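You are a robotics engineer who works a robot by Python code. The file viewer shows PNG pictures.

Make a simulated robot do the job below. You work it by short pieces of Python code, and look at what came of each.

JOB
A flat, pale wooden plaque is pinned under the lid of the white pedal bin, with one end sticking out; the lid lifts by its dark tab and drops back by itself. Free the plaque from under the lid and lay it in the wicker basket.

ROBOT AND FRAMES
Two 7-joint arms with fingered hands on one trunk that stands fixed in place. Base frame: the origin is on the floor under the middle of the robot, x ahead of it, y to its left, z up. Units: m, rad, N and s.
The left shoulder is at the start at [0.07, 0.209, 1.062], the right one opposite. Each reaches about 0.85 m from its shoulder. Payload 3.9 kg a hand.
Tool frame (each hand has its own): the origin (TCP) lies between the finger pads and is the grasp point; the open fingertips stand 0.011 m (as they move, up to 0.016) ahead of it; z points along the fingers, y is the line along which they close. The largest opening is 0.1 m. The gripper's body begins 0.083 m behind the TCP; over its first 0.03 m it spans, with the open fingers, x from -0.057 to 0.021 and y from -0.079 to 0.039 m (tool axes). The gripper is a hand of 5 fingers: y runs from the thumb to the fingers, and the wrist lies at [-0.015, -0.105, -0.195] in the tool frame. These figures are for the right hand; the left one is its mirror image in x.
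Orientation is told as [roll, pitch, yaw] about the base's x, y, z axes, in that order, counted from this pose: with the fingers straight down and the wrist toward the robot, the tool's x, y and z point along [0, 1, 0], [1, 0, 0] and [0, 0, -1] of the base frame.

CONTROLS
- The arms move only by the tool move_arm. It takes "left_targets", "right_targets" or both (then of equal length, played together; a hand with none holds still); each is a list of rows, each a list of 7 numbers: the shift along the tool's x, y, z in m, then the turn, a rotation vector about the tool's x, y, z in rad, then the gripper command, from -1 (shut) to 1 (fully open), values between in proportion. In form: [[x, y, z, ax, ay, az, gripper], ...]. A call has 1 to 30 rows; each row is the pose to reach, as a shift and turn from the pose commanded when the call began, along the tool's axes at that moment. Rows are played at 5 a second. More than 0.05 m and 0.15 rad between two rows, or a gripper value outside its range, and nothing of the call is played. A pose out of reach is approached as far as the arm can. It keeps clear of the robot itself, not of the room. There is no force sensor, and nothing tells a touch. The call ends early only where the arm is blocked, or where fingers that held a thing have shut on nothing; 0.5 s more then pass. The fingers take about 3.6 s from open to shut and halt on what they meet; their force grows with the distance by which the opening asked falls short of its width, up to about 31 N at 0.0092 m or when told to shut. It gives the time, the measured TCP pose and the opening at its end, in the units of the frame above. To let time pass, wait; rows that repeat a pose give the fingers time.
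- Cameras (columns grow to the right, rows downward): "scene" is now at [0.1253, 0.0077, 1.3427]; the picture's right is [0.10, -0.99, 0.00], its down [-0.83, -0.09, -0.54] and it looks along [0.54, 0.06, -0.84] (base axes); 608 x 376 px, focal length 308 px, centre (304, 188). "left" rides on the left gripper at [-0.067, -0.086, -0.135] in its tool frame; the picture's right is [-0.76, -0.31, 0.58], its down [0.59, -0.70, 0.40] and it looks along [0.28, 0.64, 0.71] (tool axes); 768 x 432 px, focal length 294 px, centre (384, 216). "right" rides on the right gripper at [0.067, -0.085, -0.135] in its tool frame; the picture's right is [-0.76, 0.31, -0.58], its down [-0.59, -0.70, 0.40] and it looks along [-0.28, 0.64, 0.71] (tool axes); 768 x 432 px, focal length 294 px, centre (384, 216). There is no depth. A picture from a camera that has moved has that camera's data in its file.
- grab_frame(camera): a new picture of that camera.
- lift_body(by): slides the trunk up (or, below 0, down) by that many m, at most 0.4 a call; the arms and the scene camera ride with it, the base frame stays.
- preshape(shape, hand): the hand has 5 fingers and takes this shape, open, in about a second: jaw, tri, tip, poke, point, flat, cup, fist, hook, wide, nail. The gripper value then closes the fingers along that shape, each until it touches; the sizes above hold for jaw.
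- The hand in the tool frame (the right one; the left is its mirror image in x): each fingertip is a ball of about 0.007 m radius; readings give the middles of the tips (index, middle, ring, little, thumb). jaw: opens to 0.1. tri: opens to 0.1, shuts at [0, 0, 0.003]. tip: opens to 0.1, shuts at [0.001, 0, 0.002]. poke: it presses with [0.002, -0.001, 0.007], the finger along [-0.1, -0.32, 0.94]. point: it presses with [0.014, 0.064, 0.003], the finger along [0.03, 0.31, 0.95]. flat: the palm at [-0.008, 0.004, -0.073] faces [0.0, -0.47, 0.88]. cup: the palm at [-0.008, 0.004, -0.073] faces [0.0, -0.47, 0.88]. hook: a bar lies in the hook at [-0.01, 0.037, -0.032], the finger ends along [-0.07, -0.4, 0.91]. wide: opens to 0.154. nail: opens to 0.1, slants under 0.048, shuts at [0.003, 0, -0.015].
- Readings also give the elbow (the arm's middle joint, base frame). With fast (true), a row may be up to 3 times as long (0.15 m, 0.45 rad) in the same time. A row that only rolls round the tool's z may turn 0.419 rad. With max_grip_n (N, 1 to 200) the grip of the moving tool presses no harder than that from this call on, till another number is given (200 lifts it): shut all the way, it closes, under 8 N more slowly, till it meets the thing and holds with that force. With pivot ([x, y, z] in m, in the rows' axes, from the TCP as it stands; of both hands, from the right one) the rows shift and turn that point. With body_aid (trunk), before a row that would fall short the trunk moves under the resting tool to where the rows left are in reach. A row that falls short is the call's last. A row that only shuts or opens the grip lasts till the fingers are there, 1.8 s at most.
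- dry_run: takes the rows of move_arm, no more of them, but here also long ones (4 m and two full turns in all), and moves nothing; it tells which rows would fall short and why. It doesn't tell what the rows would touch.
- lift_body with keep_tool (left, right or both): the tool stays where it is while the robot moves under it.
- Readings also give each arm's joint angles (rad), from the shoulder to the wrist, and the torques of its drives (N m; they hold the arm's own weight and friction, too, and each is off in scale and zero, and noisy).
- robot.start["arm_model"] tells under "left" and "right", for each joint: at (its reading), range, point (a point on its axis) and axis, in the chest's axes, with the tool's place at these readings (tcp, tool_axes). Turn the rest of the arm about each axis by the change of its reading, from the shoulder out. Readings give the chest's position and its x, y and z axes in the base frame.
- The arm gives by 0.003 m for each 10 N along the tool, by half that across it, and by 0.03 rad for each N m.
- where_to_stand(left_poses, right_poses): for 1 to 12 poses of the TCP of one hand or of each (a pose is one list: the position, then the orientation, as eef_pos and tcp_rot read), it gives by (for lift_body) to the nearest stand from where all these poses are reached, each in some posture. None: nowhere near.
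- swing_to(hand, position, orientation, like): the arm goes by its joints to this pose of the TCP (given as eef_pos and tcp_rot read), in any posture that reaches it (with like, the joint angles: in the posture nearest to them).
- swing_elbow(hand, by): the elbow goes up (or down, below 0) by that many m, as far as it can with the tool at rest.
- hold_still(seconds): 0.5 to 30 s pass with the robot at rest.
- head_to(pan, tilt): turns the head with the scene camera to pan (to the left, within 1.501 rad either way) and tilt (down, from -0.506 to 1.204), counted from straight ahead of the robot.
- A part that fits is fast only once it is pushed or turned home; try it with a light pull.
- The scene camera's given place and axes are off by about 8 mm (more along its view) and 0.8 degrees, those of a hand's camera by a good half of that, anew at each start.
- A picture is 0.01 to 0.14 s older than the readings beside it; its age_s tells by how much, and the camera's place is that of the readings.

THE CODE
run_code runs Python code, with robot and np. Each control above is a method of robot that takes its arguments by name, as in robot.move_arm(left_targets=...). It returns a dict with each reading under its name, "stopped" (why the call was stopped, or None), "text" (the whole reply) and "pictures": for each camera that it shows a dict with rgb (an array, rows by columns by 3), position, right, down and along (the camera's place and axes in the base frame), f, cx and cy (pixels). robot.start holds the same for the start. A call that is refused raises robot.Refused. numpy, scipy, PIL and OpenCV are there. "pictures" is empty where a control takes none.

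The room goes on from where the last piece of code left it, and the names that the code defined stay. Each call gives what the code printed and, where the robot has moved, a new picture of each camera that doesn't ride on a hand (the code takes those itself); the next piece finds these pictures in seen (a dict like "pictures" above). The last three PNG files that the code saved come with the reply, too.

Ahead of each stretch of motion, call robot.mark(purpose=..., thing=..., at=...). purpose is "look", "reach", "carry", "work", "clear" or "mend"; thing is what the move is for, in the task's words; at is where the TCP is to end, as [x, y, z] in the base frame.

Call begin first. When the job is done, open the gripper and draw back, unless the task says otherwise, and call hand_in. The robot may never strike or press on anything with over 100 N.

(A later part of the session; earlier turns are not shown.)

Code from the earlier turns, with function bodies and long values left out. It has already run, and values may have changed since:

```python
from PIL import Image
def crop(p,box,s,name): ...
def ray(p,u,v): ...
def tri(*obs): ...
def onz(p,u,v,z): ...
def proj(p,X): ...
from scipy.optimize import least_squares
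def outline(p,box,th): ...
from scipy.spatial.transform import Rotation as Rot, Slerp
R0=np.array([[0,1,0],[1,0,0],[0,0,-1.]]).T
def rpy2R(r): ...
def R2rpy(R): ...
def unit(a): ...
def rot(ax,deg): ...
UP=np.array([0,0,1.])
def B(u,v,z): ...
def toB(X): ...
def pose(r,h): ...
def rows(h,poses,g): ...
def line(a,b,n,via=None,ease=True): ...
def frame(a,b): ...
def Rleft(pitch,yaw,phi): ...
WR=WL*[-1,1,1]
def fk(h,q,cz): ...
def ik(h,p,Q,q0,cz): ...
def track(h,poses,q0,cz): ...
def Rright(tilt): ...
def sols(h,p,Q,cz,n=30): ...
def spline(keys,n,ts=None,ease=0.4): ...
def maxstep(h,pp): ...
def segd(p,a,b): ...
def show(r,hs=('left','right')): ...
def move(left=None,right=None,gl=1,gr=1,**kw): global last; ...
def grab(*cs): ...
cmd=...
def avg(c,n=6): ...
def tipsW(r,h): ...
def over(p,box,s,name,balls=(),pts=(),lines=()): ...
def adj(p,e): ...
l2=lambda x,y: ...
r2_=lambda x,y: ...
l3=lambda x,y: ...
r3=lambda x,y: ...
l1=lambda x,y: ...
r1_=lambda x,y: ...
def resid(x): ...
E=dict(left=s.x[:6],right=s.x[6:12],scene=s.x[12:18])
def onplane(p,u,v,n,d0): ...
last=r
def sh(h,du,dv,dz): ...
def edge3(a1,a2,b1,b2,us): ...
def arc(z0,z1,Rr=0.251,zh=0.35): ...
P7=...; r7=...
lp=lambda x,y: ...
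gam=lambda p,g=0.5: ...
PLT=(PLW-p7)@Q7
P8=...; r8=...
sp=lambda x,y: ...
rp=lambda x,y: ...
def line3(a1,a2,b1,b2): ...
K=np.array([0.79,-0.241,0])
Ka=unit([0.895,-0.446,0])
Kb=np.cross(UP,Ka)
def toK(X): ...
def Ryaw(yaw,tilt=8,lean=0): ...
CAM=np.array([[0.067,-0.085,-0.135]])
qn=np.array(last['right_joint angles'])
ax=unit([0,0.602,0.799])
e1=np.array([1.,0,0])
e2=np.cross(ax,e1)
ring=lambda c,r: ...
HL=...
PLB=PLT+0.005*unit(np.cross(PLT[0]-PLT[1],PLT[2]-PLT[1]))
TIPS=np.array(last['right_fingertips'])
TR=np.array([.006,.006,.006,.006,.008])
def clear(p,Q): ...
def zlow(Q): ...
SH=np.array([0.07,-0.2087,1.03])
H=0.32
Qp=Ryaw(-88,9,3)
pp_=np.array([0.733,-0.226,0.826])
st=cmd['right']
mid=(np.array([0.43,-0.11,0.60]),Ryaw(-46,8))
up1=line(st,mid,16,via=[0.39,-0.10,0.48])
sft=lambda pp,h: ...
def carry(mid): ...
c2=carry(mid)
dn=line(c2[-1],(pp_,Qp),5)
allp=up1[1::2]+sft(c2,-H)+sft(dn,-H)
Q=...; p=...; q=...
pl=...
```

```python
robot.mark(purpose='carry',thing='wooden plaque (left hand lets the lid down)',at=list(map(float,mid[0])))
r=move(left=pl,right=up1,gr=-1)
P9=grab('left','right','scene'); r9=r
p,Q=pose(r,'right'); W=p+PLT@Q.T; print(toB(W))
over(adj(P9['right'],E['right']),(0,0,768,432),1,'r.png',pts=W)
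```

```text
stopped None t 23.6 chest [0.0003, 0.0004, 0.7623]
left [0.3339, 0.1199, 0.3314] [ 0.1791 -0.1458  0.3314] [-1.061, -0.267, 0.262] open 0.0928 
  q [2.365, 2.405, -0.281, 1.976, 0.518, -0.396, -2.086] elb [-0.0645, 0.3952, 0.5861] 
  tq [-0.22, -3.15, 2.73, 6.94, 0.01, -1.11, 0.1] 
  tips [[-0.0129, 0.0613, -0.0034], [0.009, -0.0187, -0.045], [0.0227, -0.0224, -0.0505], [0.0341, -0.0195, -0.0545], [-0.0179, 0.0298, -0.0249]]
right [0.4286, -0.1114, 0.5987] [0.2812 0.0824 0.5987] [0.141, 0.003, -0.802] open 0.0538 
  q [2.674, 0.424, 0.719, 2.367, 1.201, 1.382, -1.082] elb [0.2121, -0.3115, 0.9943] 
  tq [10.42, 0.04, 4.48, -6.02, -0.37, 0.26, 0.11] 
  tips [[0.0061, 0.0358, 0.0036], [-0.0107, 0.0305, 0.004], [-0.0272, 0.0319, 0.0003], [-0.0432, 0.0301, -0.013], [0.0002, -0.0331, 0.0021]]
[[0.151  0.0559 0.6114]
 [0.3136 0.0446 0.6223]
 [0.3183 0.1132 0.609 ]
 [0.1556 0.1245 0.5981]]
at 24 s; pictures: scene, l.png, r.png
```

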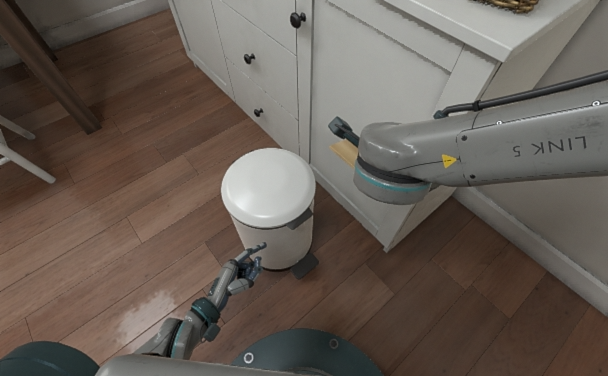

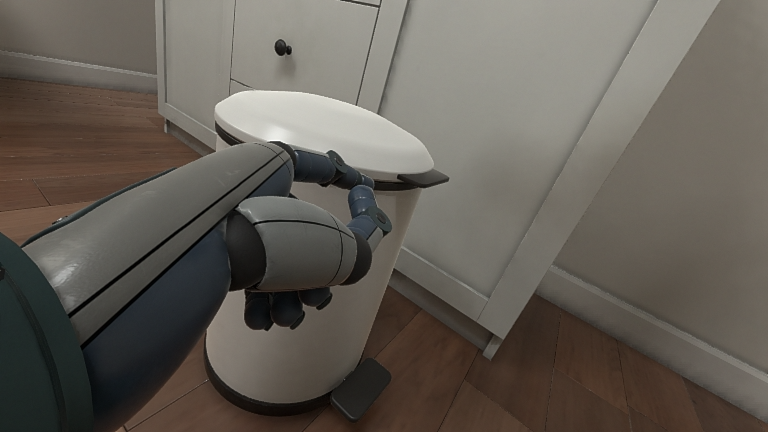

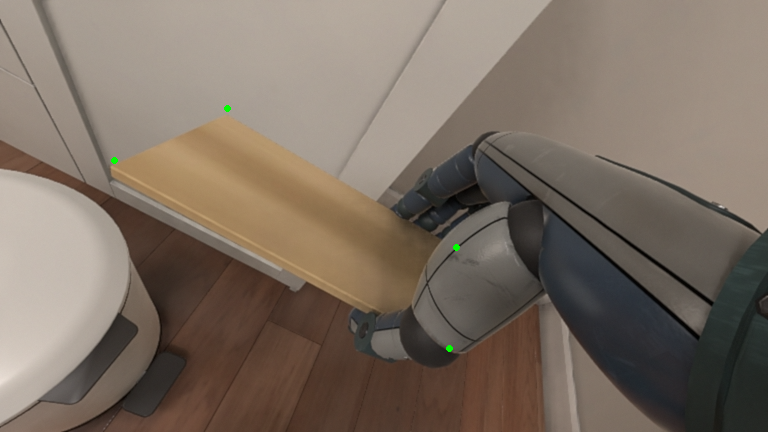

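```python
robot.mark(purpose='carry',thing='wooden plaque',at=list(map(float,mid[0]+H*UP)))
r=robot.lift_body(by=H); show(r); last=r
cmd={h:(cmd[h][0]+H*UP,cmd[h][1]) for h in cmd}
P10=grab('left','right','scene'); r10=r
p,Q=pose(r,'right'); W=p+PLT@Q.T; print(toB(W))
RIM=np.array([[0.682,-0.062,.927],[0.995,-0.217,.927],[0.892,-0.424,.927],[0.583,-0.266,.927]])
FL=np.array([[0.705,-0.088,.812],[0.965,-0.215,.812],[0.878,-0.393,.812],[0.617,-0.263,.812]])
loop=lambda A:list(A)+[A[0]]
over(adj(P10['right'],E['right']),(0,0,768,432),2,'r.png',pts=W,lines=[loop(RIM),loop(FL)])
```

```text
stopped None t 27.9 chest [-0.0003, -0.0015, 1.0822]
left [0.3347, 0.1202, 0.6497] [ 0.1784 -0.1454  0.6497] [-1.063, -0.267, 0.262] open 0.0928 
  q [2.37, 2.398, -0.288, 1.974, 0.543, -0.4, -2.103] elb [-0.0612, 0.3975, 0.9069] 
  tq [-0.77, -4.25, 2.99, 7.3, 0.07, -0.98, 0.0] 
  tips [[-0.0129, 0.0613, -0.0034], [0.009, -0.0187, -0.045], [0.0227, -0.0224, -0.0505], [0.0341, -0.0195, -0.0545], [-0.0179, 0.0298, -0.0249]]
right [0.429, -0.1115, 0.9179] [0.281  0.0827 0.9179] [0.139, 0.003, -0.802] open 0.0536 
  q [2.67, 0.428, 0.719, 2.367, 1.196, 1.384, -1.082] elb [0.213, -0.3075, 1.3131] 
  tq [10.47, 0.54, 4.53, -5.97, -0.35, 0.28, 0.05] 
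  tips [[0.0061, 0.0358, 0.0036], [-0.0107, 0.0305, 0.004], [-0.0272, 0.0319, 0.0003], [-0.0432, 0.0301, -0.013], [0.0002, -0.0331, 0.0021]]
[[0.1507 0.0563 0.9303]
 [0.3133 0.0449 0.9415]
 [0.3181 0.1136 0.9283]
 [0.1554 0.1249 0.917 ]]
at 28 s; pictures: scene, l.png, r.png
```

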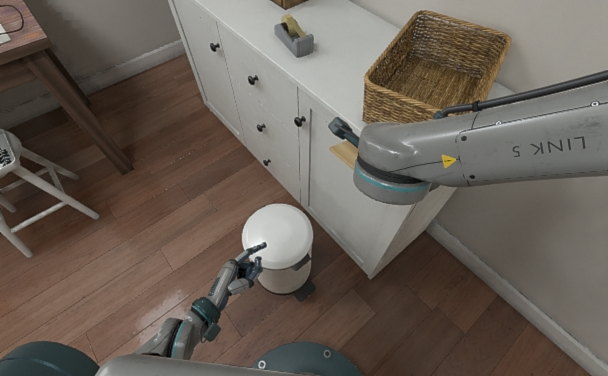

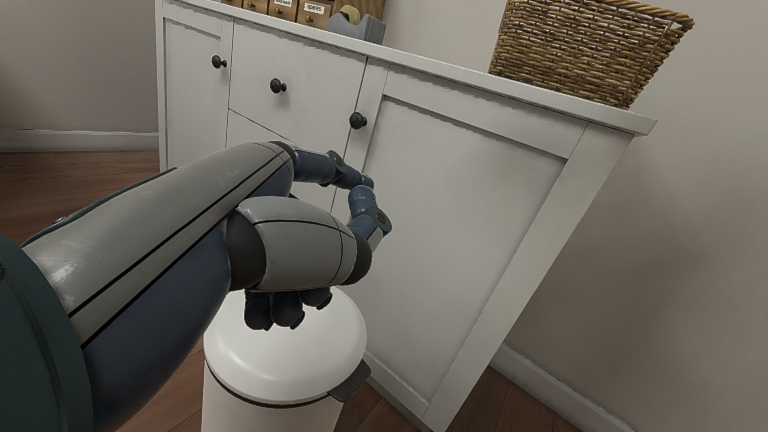

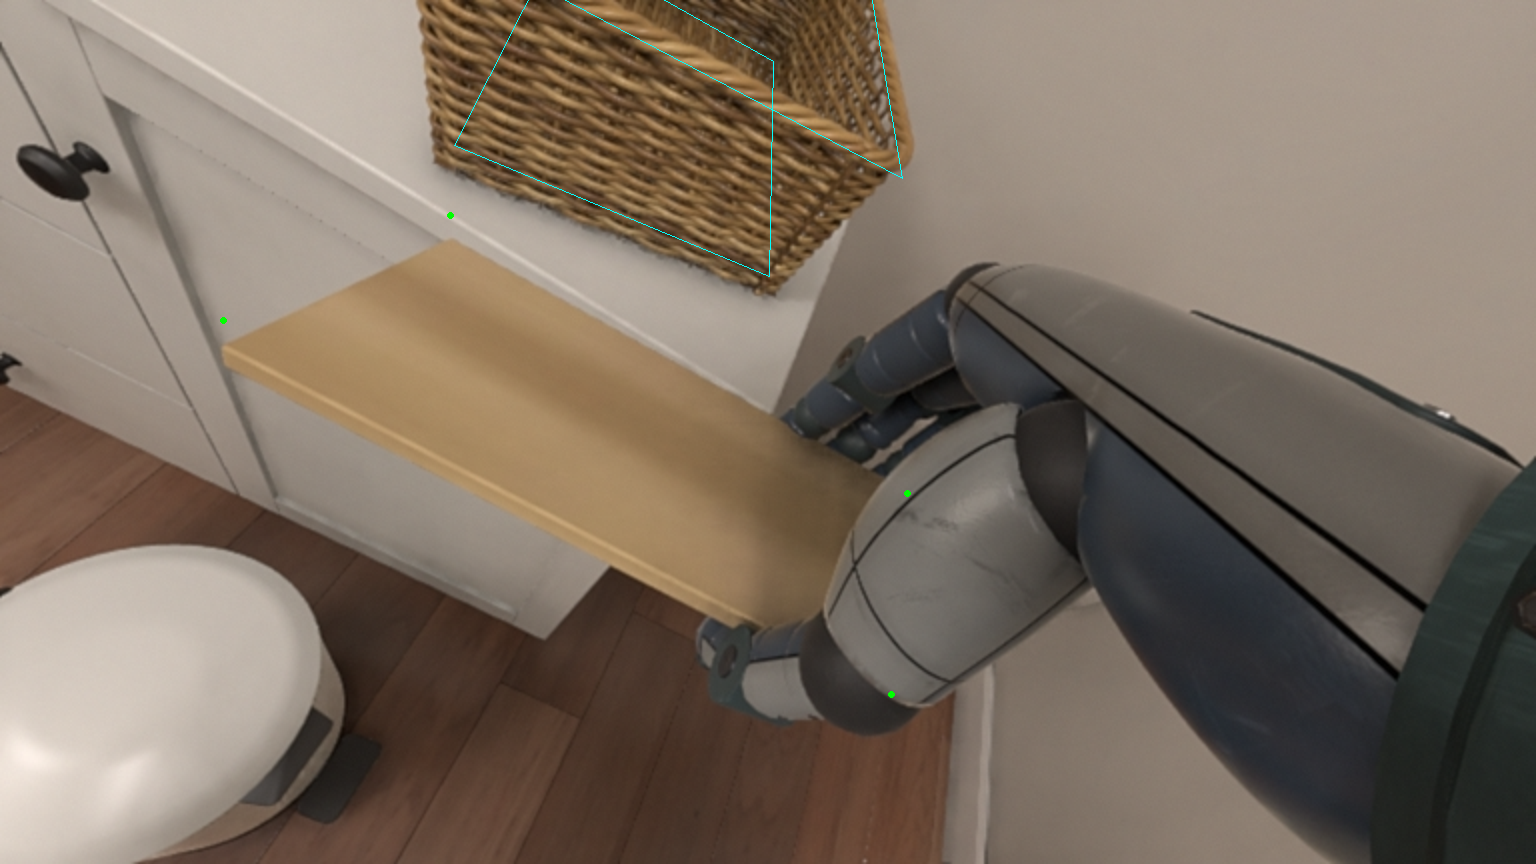

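```python
PLT0=PLT.copy(); G0=np.array([0,0,-0.015])
def fitpl(pic,r,near,far,nearE,farE):
    cam=adj(pic,E['right']); p,Q=pose(r,'right')
    def mk(x): return (PLT0-G0)@Rot.from_rotvec(x[:3]).as_matrix().T+G0+x[3:6]
    def f(x):
        uv=proj(cam,p+mk(x)@Q.T)
        dl=lambda a,b,c:((b-a)[0]*(c-a)[1]-(b-a)[1]*(c-a)[0])/np.linalg.norm(b-a)
        return np.r_[uv[0]-near,uv[3]-far,dl(uv[0],uv[1],np.array(nearE)),dl(uv[3],uv[2],np.array(farE)),x[3:6]/0.001,x[:3]/np.array([0.03,0.2,0.2])]
    s=least_squares(f,np.zeros(6)); print('rot deg',np.degrees(s.x[:3]),'shift',s.x[3:],s.fun[:6].round(1)); return mk(s.x)
fitpl(P8['right'],r8,(216/2,60+209/2),(452/2,60+103/2),(740/2,60+497/2),(790/2,60+303/2))
PLT=fitpl(P10['right'],r10,(223/2,346/2),(450/2,238/2),(745/2,621/2),(790/2,427/2)); print(PLT)
PLB=PLT+0.005*unit(np.cross(PLT[0]-PLT[1],PLT[2]-PLT[1]))
c2=spline([cmd['right'],(np.array([0.525,-0.15,0.98]),Ryaw(-58,9,1)),(np.array([0.65,-0.2,0.985]),Ryaw(-76,9,2)),(np.array([0.727,-0.224,0.962]),Qp)],15)
for p,Q in c2: print(toK(p).round(3),toK(p+Q@PLB[3]).round(3))
print(maxstep('right',c2)); print(robot.dry_run(right_targets=rows('right',c2+line(c2[-1],(pp_,Qp),5),-1))['text'])
```

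```text
rot deg [-0.0028 -1.1628  0.0569] shift [ 0.0004 -0.0007 -0.0011] [ 1.4 -0.  -1.7 -0.6 -0.1 -0.8]
rot deg [ 0.12   -3.2401 -0.0209] shift [ 0.0002 -0.0015 -0.0001] [ 0.9  0.  -1.1 -0.4  0.3 -0.3]
[[ 0.1284 -0.0333  0.0128]
 [-0.0292 -0.0379 -0.0299]
 [-0.0336  0.0308 -0.0173]
 [ 0.124   0.0354  0.0254]]
[-0.369 -0.043  0.932] [-0.292  0.063  0.919]
[-0.353 -0.042  0.945] [-0.273  0.061  0.933]
[-0.334 -0.041  0.959] [-0.251  0.059  0.947]
[-0.313 -0.039  0.971] [-0.224  0.057  0.959]
[-0.288 -0.037  0.979] [-0.195  0.054  0.967]
[-0.26  -0.035  0.981] [-0.161  0.05   0.97 ]
[-0.226 -0.033  0.983] [-0.122  0.045  0.972]
[-0.191 -0.031  0.984] [-0.08   0.039  0.973]
[-0.159 -0.028  0.985] [-0.044  0.033  0.973]
[-0.135 -0.025  0.985] [-0.016  0.029  0.973]
[-0.114 -0.022  0.982] [0.008 0.025 0.97 ]
[-0.097 -0.019  0.978] [0.027 0.022 0.966]
[-0.082 -0.017  0.972] [0.043 0.02  0.96 ]
[-0.072 -0.015  0.967] [0.054 0.018 0.955]
[-0.064 -0.013  0.962] [0.063 0.017 0.95 ]
(np.float64(0.03524768249890422), 0.08254488103266423)
every row is in reach
right fingertips at the last pose, as now bent (base frame): [[0.739, -0.263, 0.82], [0.722, -0.258, 0.817], [0.706, -0.26, 0.819], [0.688, -0.259, 0.828], [0.731, -0.194, 0.824]]
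at 28 s; pictures: scene
```

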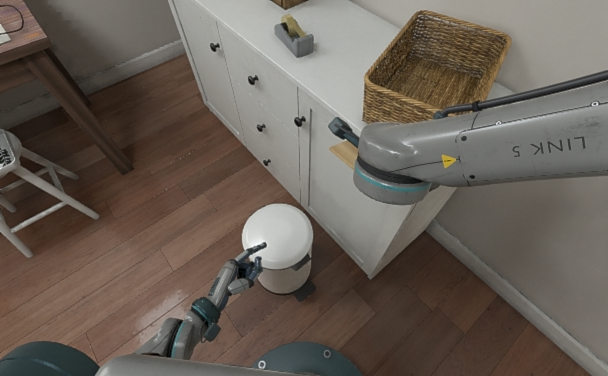

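```python
robot.mark(purpose='carry',thing='wooden plaque',at=list(map(float,pp_)))
r=move(right=c2,gr=-1)
P11=grab('left','right','scene'); r11=r
p,Q=pose(r,'right'); W=p+PLT@Q.T; print(toK(W))
over(adj(P11['right'],E['right']),(0,0,768,432),2,'r.png',pts=W,lines=[loop(RIM),loop(FL)])
over(adj(P11['scene'],E['scene']),(330,0,560,170),5,'l.png',pts=W,lines=[loop(RIM),loop(FL)])
```

```text
stopped None t 31.4 chest [-0.0003, -0.0016, 1.0822]
right [0.726, -0.2255, 0.9612] [0.1586 0.3764 0.9612] [0.156, 0.051, -1.535] open 0.0536 
  q [1.958, 0.03, 0.529, 0.569, 1.471, 1.785, -1.791] elb [0.3478, -0.2001, 1.1646] 
  tq [20.72, -0.1, 1.57, -7.61, -0.68, -0.34, 0.14] 
  tips [[0.0061, 0.0358, 0.0036], [-0.0107, 0.0305, 0.004], [-0.0272, 0.0319, 0.0003], [-0.0432, 0.0301, -0.013], [0.0002, -0.0331, 0.0021]]
[[ 0.0333  0.0758  0.9702]
 [-0.1111  0.0015  0.9881]
 [-0.0808 -0.0594  0.9715]
 [ 0.0636  0.0149  0.9536]]
at 31 s; pictures: scene, r.png, l.png
```

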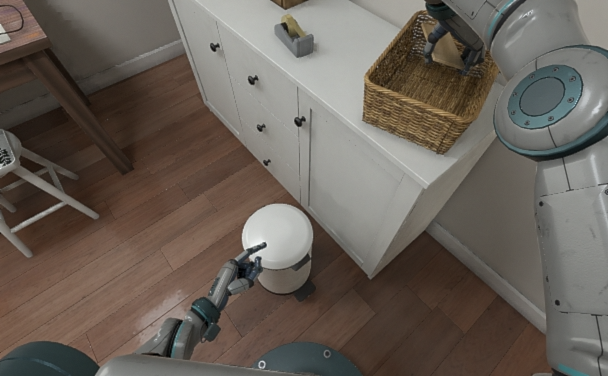

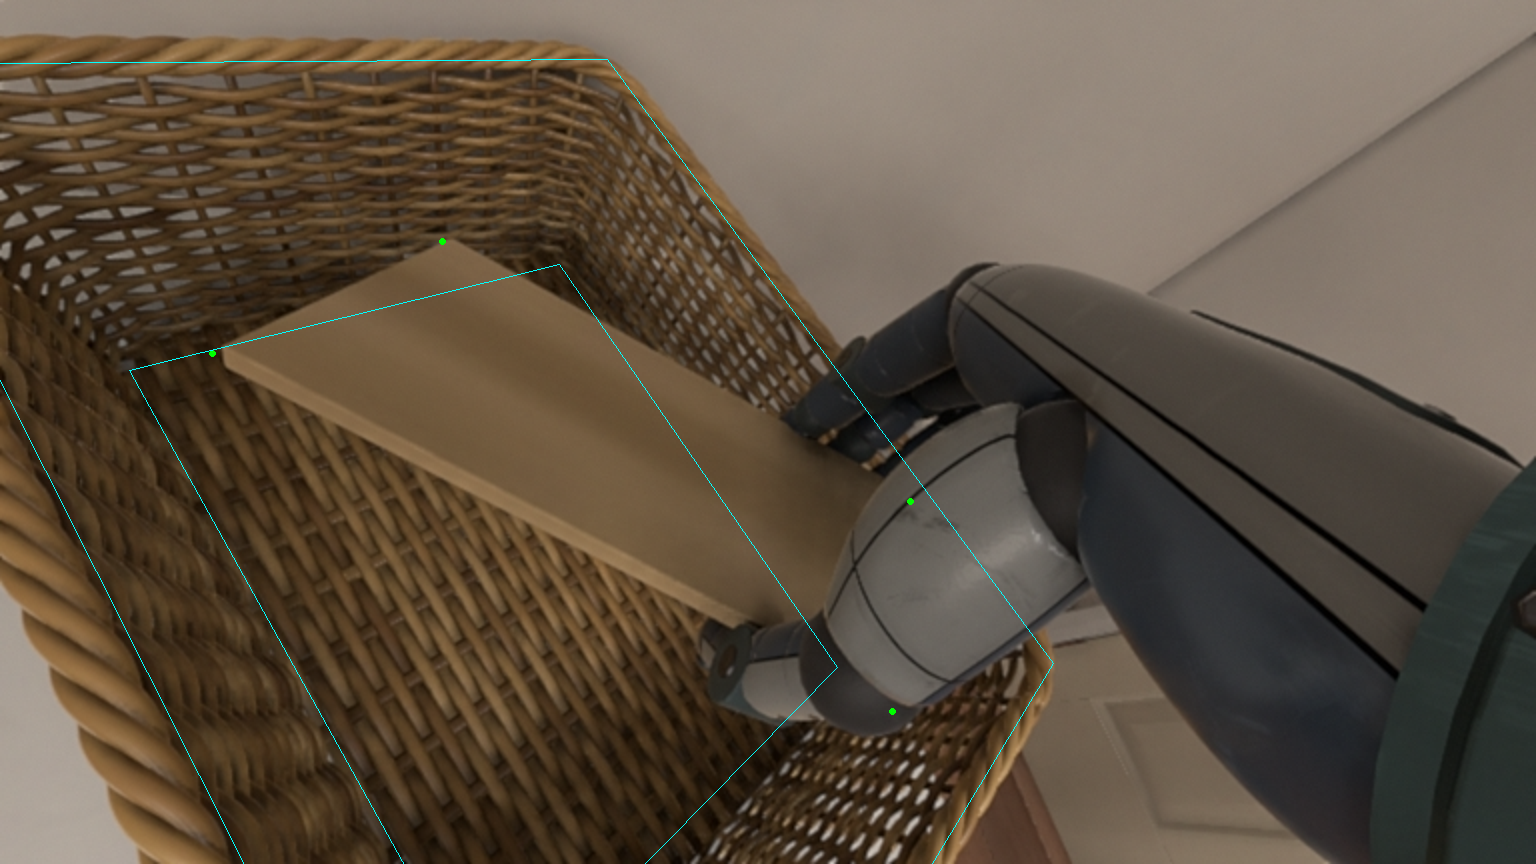

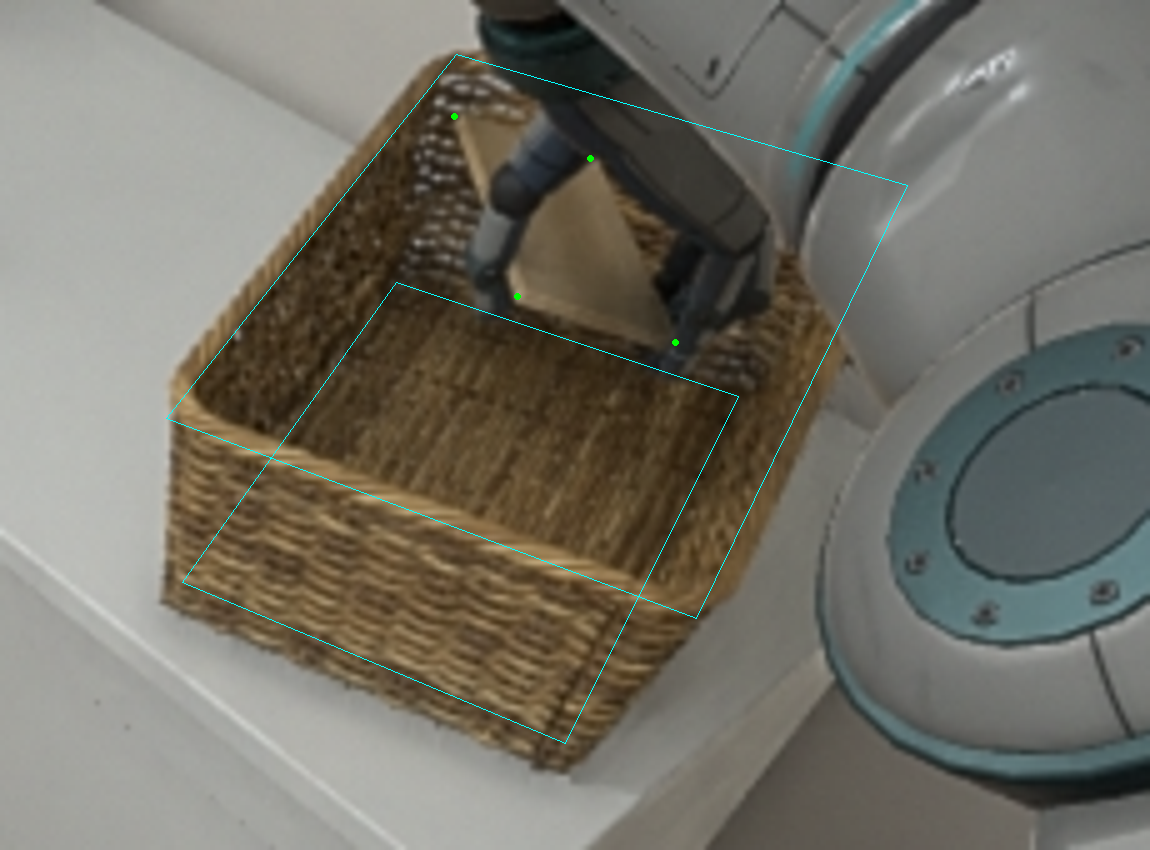

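```python
PLT=fitpl(P11['right'],r11,(223/2,346/2),(450/2,238/2),(745/2,621/2),(790/2,427/2))
PLB=PLT+0.005*unit(np.cross(PLT[0]-PLT[1],PLT[2]-PLT[1]))
for z in (0.9,0.87,0.85,0.826):
    c=clear(np.array([0.734,-0.226,z]),Qp); print(z,np.sort(c)[:4],np.argsort(c)[:4])
print('plaque low',(PLB@Qp.T)[:,2],'tips',(TIPS@Qp.T)[:,2]-TR)
dn=line(cmd['right'],(np.array([0.735,-0.2255,0.848]),Qp),8,via=[0.735,-0.2255,0.92])
d=robot.dry_run(right_targets=rows('right',dn+[(np.array([0.735,-0.2255,0.822]),Qp)],-1)); print(d['text'])
if d['text'].startswith('every'):
    r=move(right=dn,gr=-1)
    P12=grab('left','right','scene'); r12=r
    p,Q=pose(r,'right'); W=p+PLT@Q.T; print(toK(W))
    over(gam(adj(P12['right'],E['right']),0.75),(0,0,768,432),2,'r.png',pts=W,lines=[loop(FL)])
    over(adj(P12['scene'],E['scene']),(330,0,560,170),5,'l.png',pts=W,lines=[loop(RIM),loop(FL)])
```

```text
rot deg [ 0.28   -3.4582  0.1843] shift [ 0.0002  0.0006 -0.0008] [ 0.5 -0.1 -0.6 -0.1 -0.4 -0.4]
0.9 [0.0183 0.0264 0.0276 0.0466] [39  0 38  2]
0.87 [0.0158 0.0239 0.0256 0.0406] [39  0 38 37]
0.85 [0.0141 0.0223 0.0239 0.0318] [39  0 38 14]
0.826 [0.0121 0.0178 0.02   0.0203] [39 13 14  0]
plaque low [ 0.0045  0.0228  0.0059 -0.0124] tips [-0.0106 -0.0132 -0.0119 -0.0015 -0.0083]
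every row is in reach
right fingertips at the last pose, as now bent (base frame): [[0.741, -0.262, 0.816], [0.724, -0.258, 0.813], [0.708, -0.259, 0.815], [0.69, -0.258, 0.824], [0.733, -0.194, 0.82]]
stopped None t 33.3 chest [-0.0002, -0.0016, 1.0822]
right [0.735, -0.2252, 0.847] [0.1522 0.3827 0.847 ] [0.156, 0.051, -1.535] open 0.0539 
  q [1.717, 0.007, 0.56, 0.463, 1.452, 1.628, -1.653] elb [0.3599, -0.1927, 1.1006] 
  tq [21.71, -0.36, 1.46, -7.6, -0.56, -0.2, 0.11] 
  tips [[0.0061, 0.0358, 0.0036], [-0.011, 0.0311, 0.0029], [-0.028, 0.0319, 0.0], [-0.0432, 0.0301, -0.013], [0.0011, -0.0343, 0.0036]]
[[ 0.0423  0.0779  0.8561]
 [-0.1023  0.0039  0.8746]
 [-0.0721 -0.057   0.8578]
 [ 0.0724  0.0169  0.8393]]
at 33 s; pictures: scene, r.png, l.png
```

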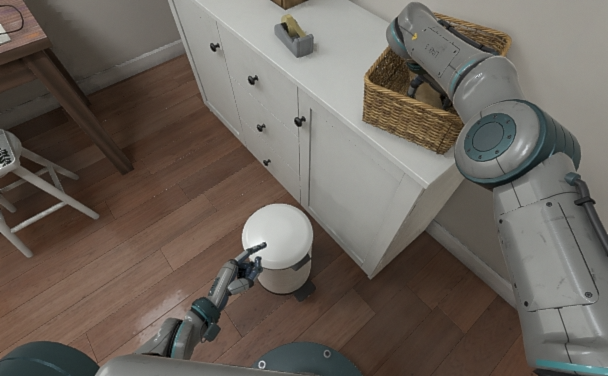

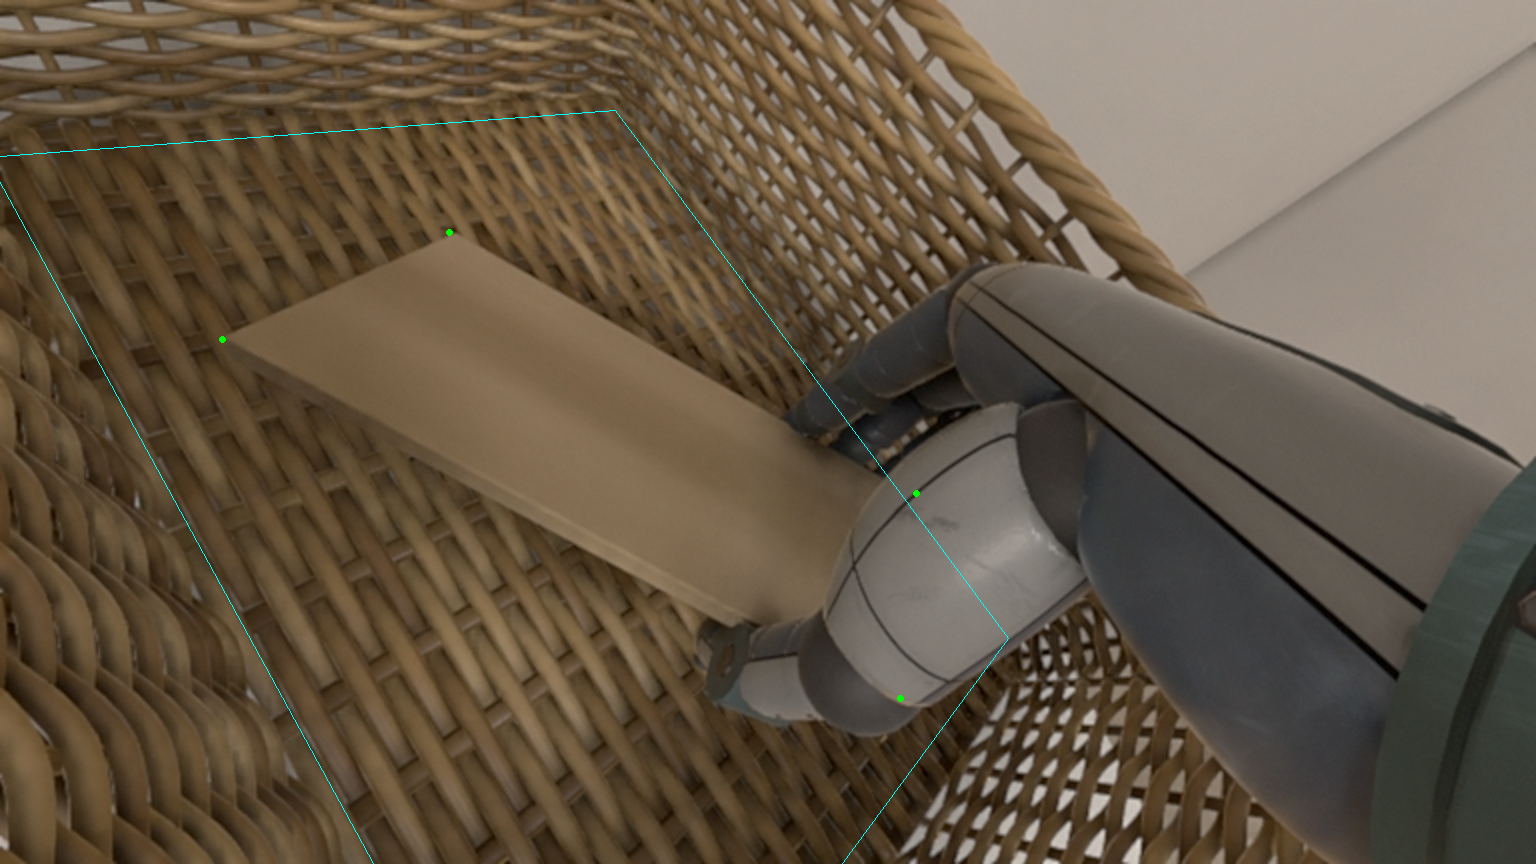

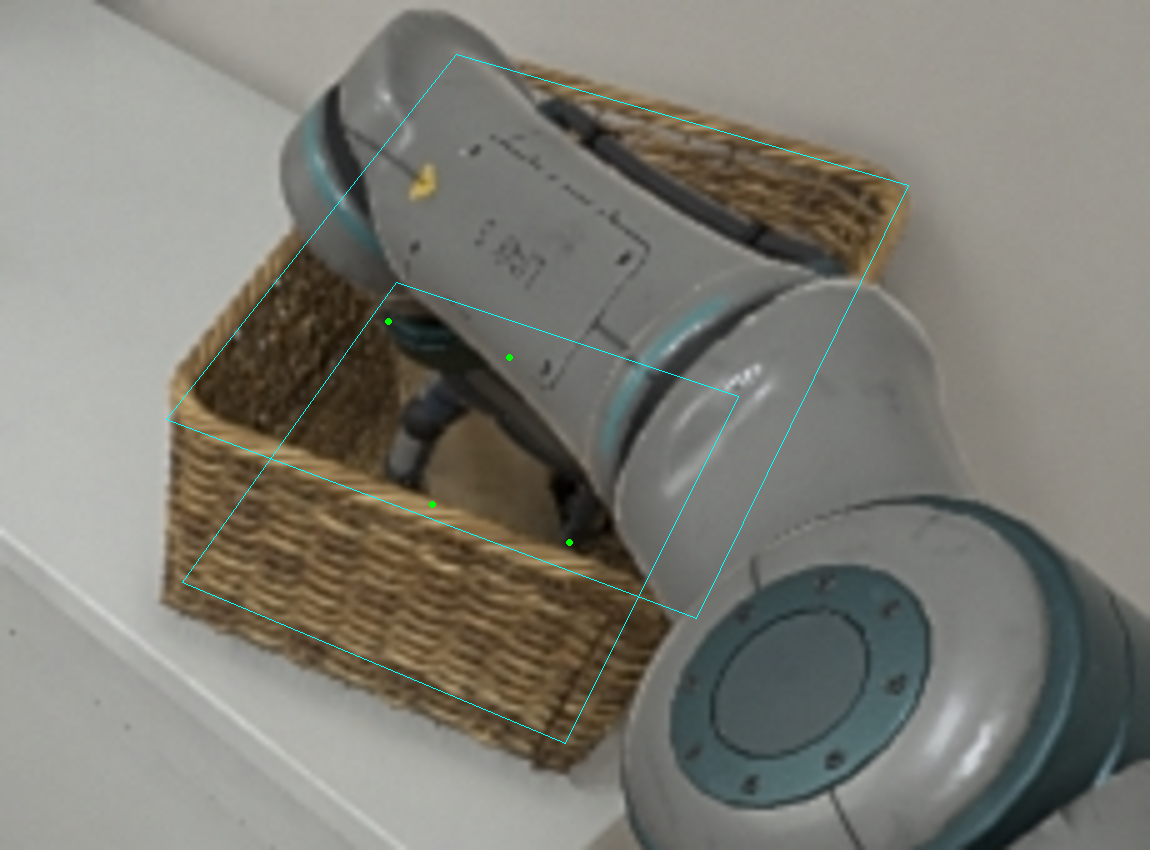

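```python
from scipy.ndimage import map_coordinates,gaussian_filter
ca,cb=adj(P11['right'],E['right']),adj(P12['right'],E['right'])
ga,gb=[c['rgb'].astype(float).mean(2) for c in (ca,cb)]
for (u0,v0) in [(200,270),(240,320),(260,380),(215,350),(150,235)]:
    uu,vv=np.meshgrid(np.arange(u0-22,u0+22),np.arange(v0-22,v0+22)); A=ga[vv,uu]; A=A-gaussian_filter(A,6)
    D=ca['along']+ca['right']*((uu+.5-384)/294)[...,None]+ca['down']*((vv+.5-216)/294)[...,None]; best=[]
    for z in np.arange(0.79,0.835,0.001):
        X=ca['position']+D*((z-ca['position'][2])/D[...,2])[...,None]; uv=proj(cb,X)-.5
        for du in range(-4,5):
          for dv in (-1,0,1):
            Bm=map_coordinates(gb,[uv[...,1]+dv,uv[...,0]+du],order=1); Bm=Bm-gaussian_filter(Bm,6)
            best.append((round(float((A*Bm).sum()/np.sqrt((A*A).sum()*(Bm*Bm).sum()+1e-9)),3),round(float(z),3),du,dv))
    print(u0,v0,sorted(best)[-3:])
print('far right floor corner',tri((ca,565/2,255/2),(cb,625/2,100/2)))
p,Q=pose(r12,'right'); c=clear(p-0.022*UP,Q); print(np.sort(c)[:4],np.argsort(c)[:4])
print('left rim in K', [toK(onz(ca,u/2,v/2,0.932)) for u,v in [(0,385),(235,860),(0,580),(125,860)]])
```

```text
200 270 [(0.388, 0.795, -1, -1), (0.388, 0.796, -1, -1), (0.388, 0.8, -1, 0)]
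240 320 [(0.815, 0.806, -1, 1), (0.815, 0.808, -1, 1), (0.817, 0.807, -1, 1)]
260 380 [(0.941, 0.812, -2, 1), (0.941, 0.816, -3, 1), (0.943, 0.811, -2, 1)]
215 350 [(0.964, 0.806, -1, 1), (0.965, 0.804, -1, 1), (0.966, 0.805, -1, 1)]
150 235 [(0.36, 0.814, -2, 0), (0.363, 0.812, -2, -1), (0.364, 0.811, -2, -1)]
far right floor corner (array([ 0.8782, -0.3997,  0.8151]), [0.0006, 0.0006])
[0.0132 0.018  0.0189 0.0205] [39 13  0 14]
left rim in K [array([0.0651, 0.1118, 0.932 ]), array([-0.0537,  0.1122,  0.932 ]), array([0.0202, 0.1238, 0.932 ]), array([-0.0422,  0.1246,  0.932 ])]
at 33 s; pictures: none, as the robot has not moved
```

```python
fin=(cmd['right'][0]+np.array([0,0,-0.0235]),Ryaw(-88,8.5,1.5))
dn=line(cmd['right'],fin,4)
d=robot.dry_run(right_targets=rows('right',dn,-1)); print(d['text'])
if d['text'].startswith('every'):
    robot.mark(purpose='carry',thing='wooden plaque',at=list(map(float,fin[0])))
    r=move(right=dn,gr=-1)
    P13=grab('right'); r13=r
    if r['stopped'] is None:
        robot.mark(purpose='clear',thing='wooden plaque',at=list(map(float,fin[0])))
        r=move(right=[cmd['right']]*5,gr=[0.12,0.24,0.36,0.48,0.6])
    P14=grab('right','scene'); r14=r
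    over(gam(adj(P13['right'],E['right']),0.75),(0,0,768,432),1,'l.png',lines=[loop(FL)])
    over(gam(adj(P14['right'],E['right']),0.75),(0,0,768,432),2,'r.png',lines=[loop(FL)])
```

```text
every row is in reach
right fingertips at the last pose, as now bent (base frame): [[0.741, -0.262, 0.819], [0.724, -0.258, 0.818], [0.707, -0.259, 0.818], [0.69, -0.258, 0.828], [0.734, -0.192, 0.821]]
stopped None t 34.5 chest [-0.0003, -0.0014, 1.0823]
right [0.7326, -0.2257, 0.8221] [0.1542 0.3813 0.8221] [0.148, 0.026, -1.535] open 0.0546 
  q [1.637, -0.026, 0.548, 0.374, 1.44, 1.627, -1.663] elb [0.359, -0.1873, 1.0761] 
  tq [21.26, 0.24, 1.31, -7.48, -0.58, -0.25, 0.13] 
  tips [[0.0061, 0.0358, 0.0036], [-0.011, 0.0311, 0.0029], [-0.0269, 0.0318, -0.0007], [-0.0432, 0.0301, -0.013], [0.0001, -0.0343, 0.0035]]
stopped None t 36.5 chest [-0.0003, -0.0015, 1.0822]
right [0.7326, -0.2258, 0.8222] [0.1543 0.3813 0.8222] [0.148, 0.026, -1.535] open 0.0792 
  q [1.637, -0.026, 0.548, 0.374, 1.44, 1.627, -1.663] elb [0.359, -0.1873, 1.0761] 
  tq [20.95, 0.2, 1.04, -7.53, -0.56, -0.16, 0.09] 
  tips [[0.0063, 0.0469, 0.003], [-0.011, 0.047, 0.0043], [-0.0285, 0.0478, 0.0001], [-0.0431, 0.0466, -0.0168], [-0.0006, -0.0477, 0.0032]]
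at 37 s; pictures: scene, l.png, r.png
```

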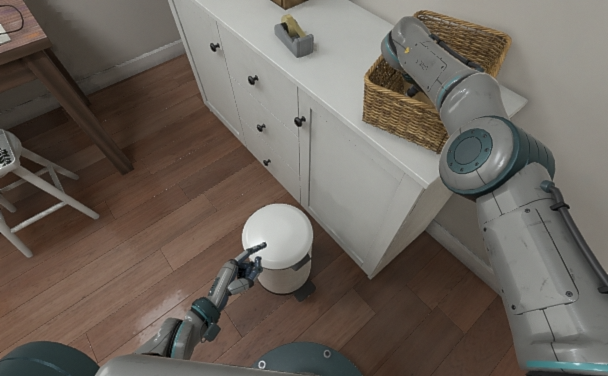

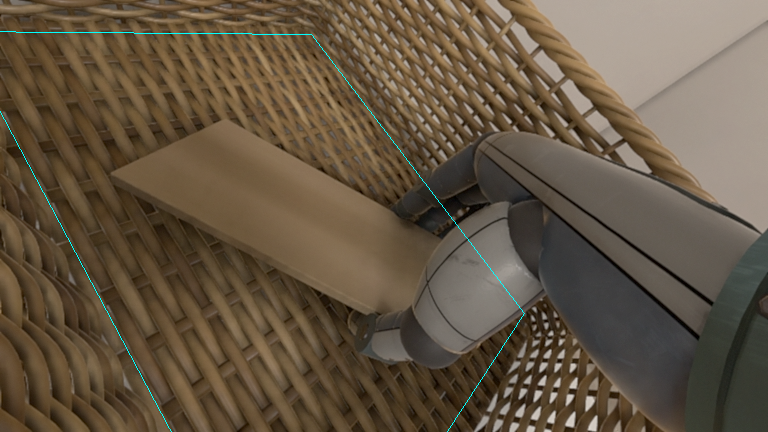

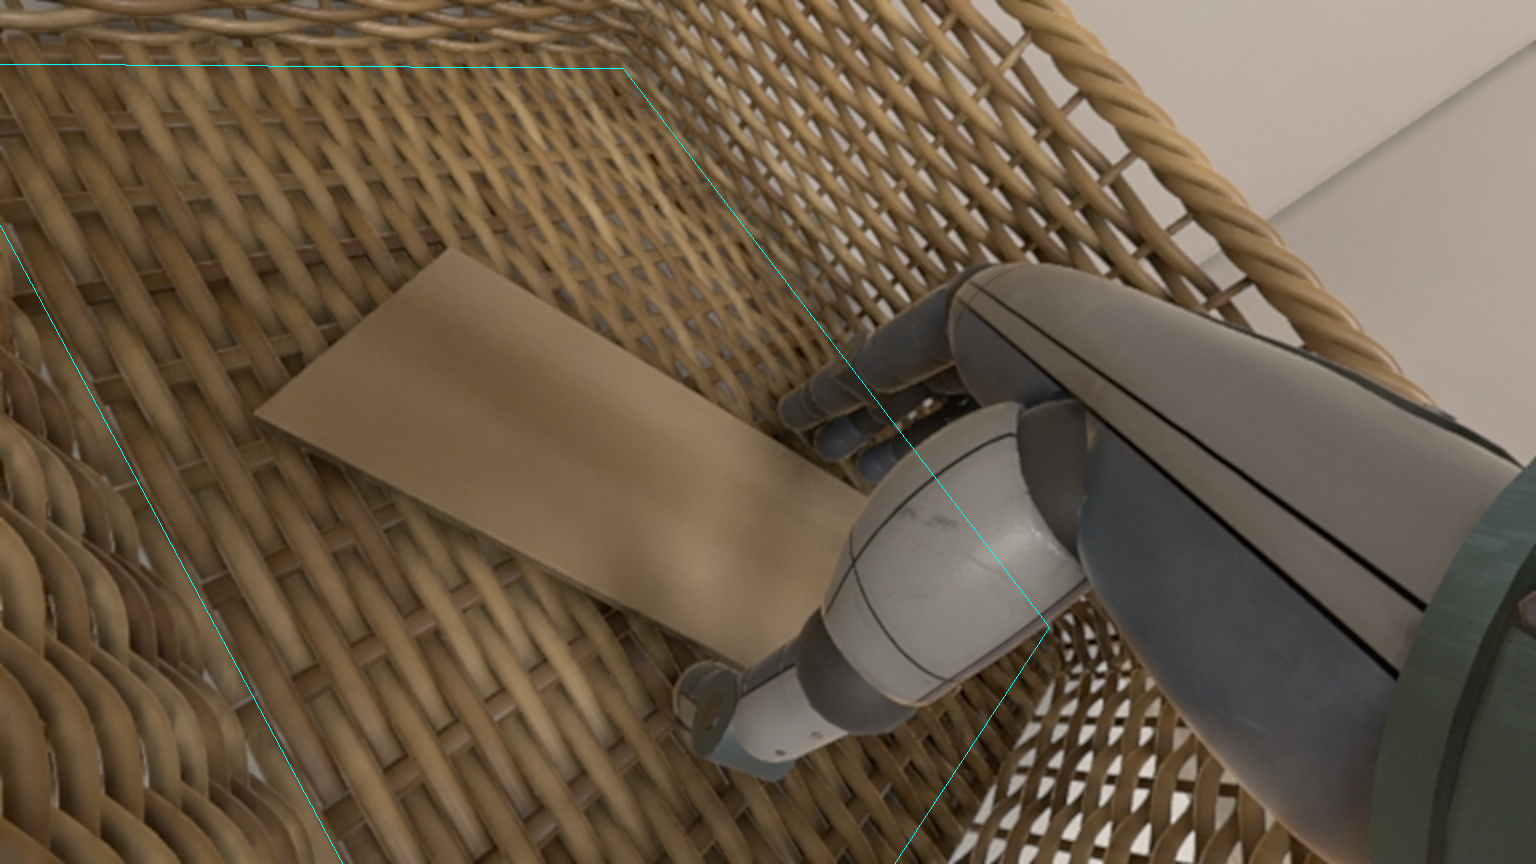

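```python
p0,Q0=cmd['right']
out=spline([cmd['right'],(p0+[0.001,0.003,0.085],Q0),(p0+[-0.012,0.008,0.155],Q0),(np.array([0.58,-0.17,1.0]),Ryaw(-68,8.5,1.5))],14,[0,0.3,0.55,1])
g=[0.6]*7+[0.67,0.76,0.85,0.94,1,1,1]
print([toK(p).round(3).tolist() for p,Q in out],maxstep('right',out))
d=robot.dry_run(right_targets=rows('right',out,g)); print(d['text'])
if d['text'].startswith('every'):
    robot.mark(purpose='clear',thing='wooden plaque',at=list(map(float,out[-1][0])))
    r=move(right=out,gr=g)
    P15=grab('left','right','scene')
    a=Image.fromarray(P10['scene']['rgb']).crop((220,0,540,320)).resize((640,640)); b=Image.fromarray(P15['scene']['rgb']).crop((220,0,540,320)).resize((640,640))
    im=Image.new('RGB',(1280,640)); im.paste(a,(0,0)); im.paste(b,(640,0)); im.save('cmp.png')
```

```text
[[-0.056, -0.01, 0.838], [-0.056, -0.01, 0.855], [-0.056, -0.009, 0.874], [-0.056, -0.008, 0.896], [-0.057, -0.007, 0.919], [-0.06, -0.007, 0.947], [-0.066, -0.008, 0.972], [-0.074, -0.009, 0.982], [-0.09, -0.011, 0.988], [-0.113, -0.015, 0.993], [-0.14, -0.018, 0.997], [-0.168, -0.023, 0.999], [-0.195, -0.027, 1.0], [-0.22, -0.03, 1.0]] (np.float64(0.02879517446835944), 0.07136114829430161)
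every row is in reach
right fingertips at the last pose, as now bent (base frame): [[0.602, -0.212, 0.995], [0.587, -0.218, 0.992], [0.57, -0.225, 0.993], [0.554, -0.232, 1.008], [0.561, -0.127, 0.997]]
stopped None t 39.9 chest [0.0002, -0.0014, 1.0822]
right [0.579, -0.1713, 1.0006] [0.2208 0.2326 1.0006] [0.148, 0.029, -1.187] open 0.0994 
  q [2.559, 0.332, 0.628, 1.695, 1.398, 1.573, -1.459] elb [0.2416, -0.2844, 1.3014] 
  tq [14.96, 0.26, 4.74, -6.71, -0.61, -0.12, 0.12] 
  tips [[0.0062, 0.0549, 0.0002], [-0.0105, 0.0572, 0.0042], [-0.0279, 0.0578, 0.0006], [-0.0428, 0.0536, -0.0199], [0.0003, -0.0582, 0.0037]]
at 40 s; pictures: scene, l.png, r.png, cmp.png
```

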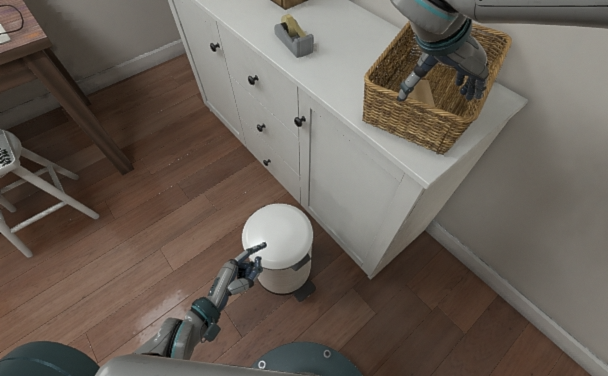

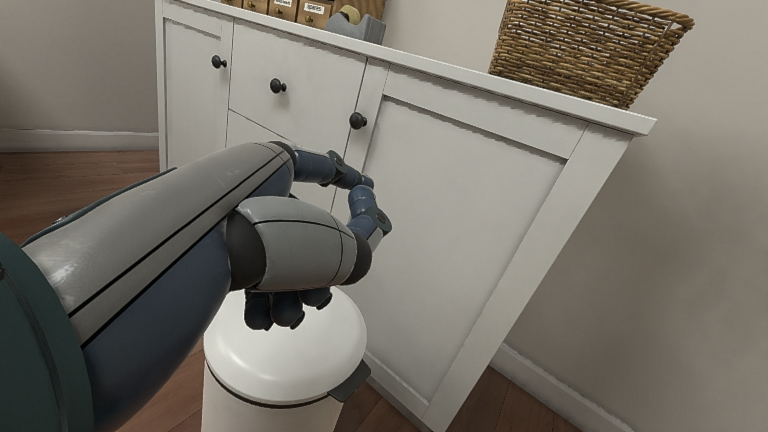

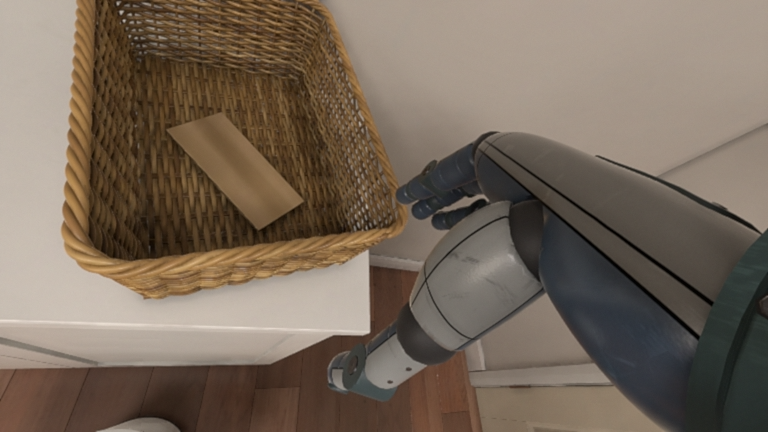

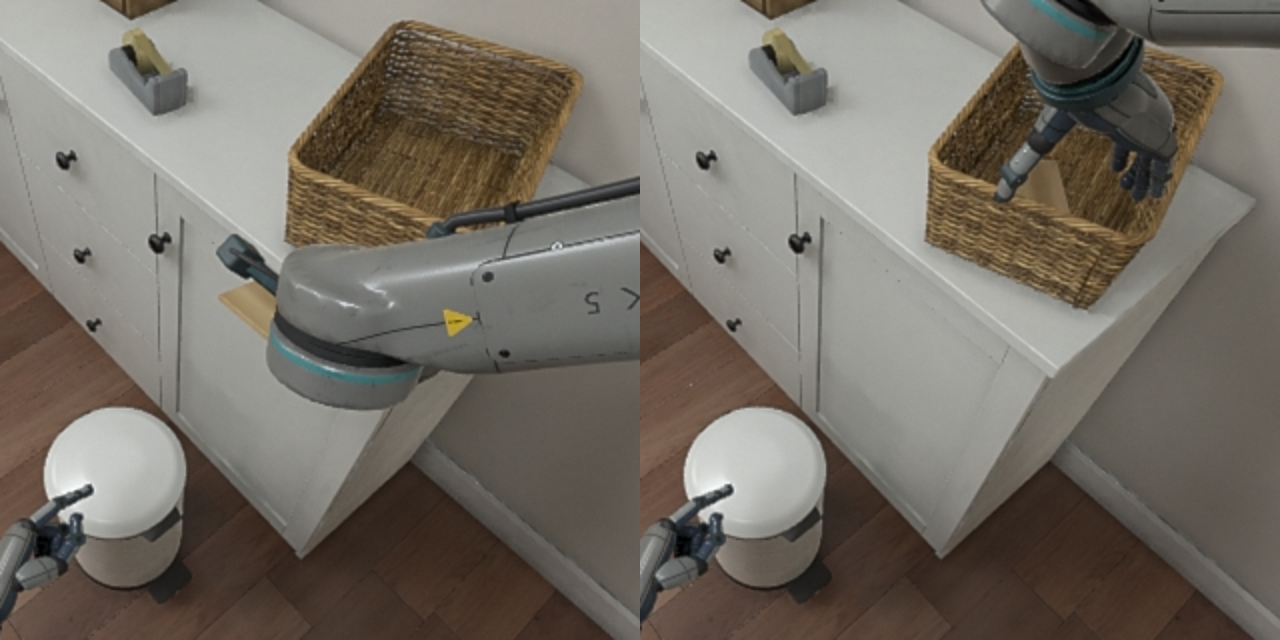

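Request:
hand_in()

```text
Handed in.
```

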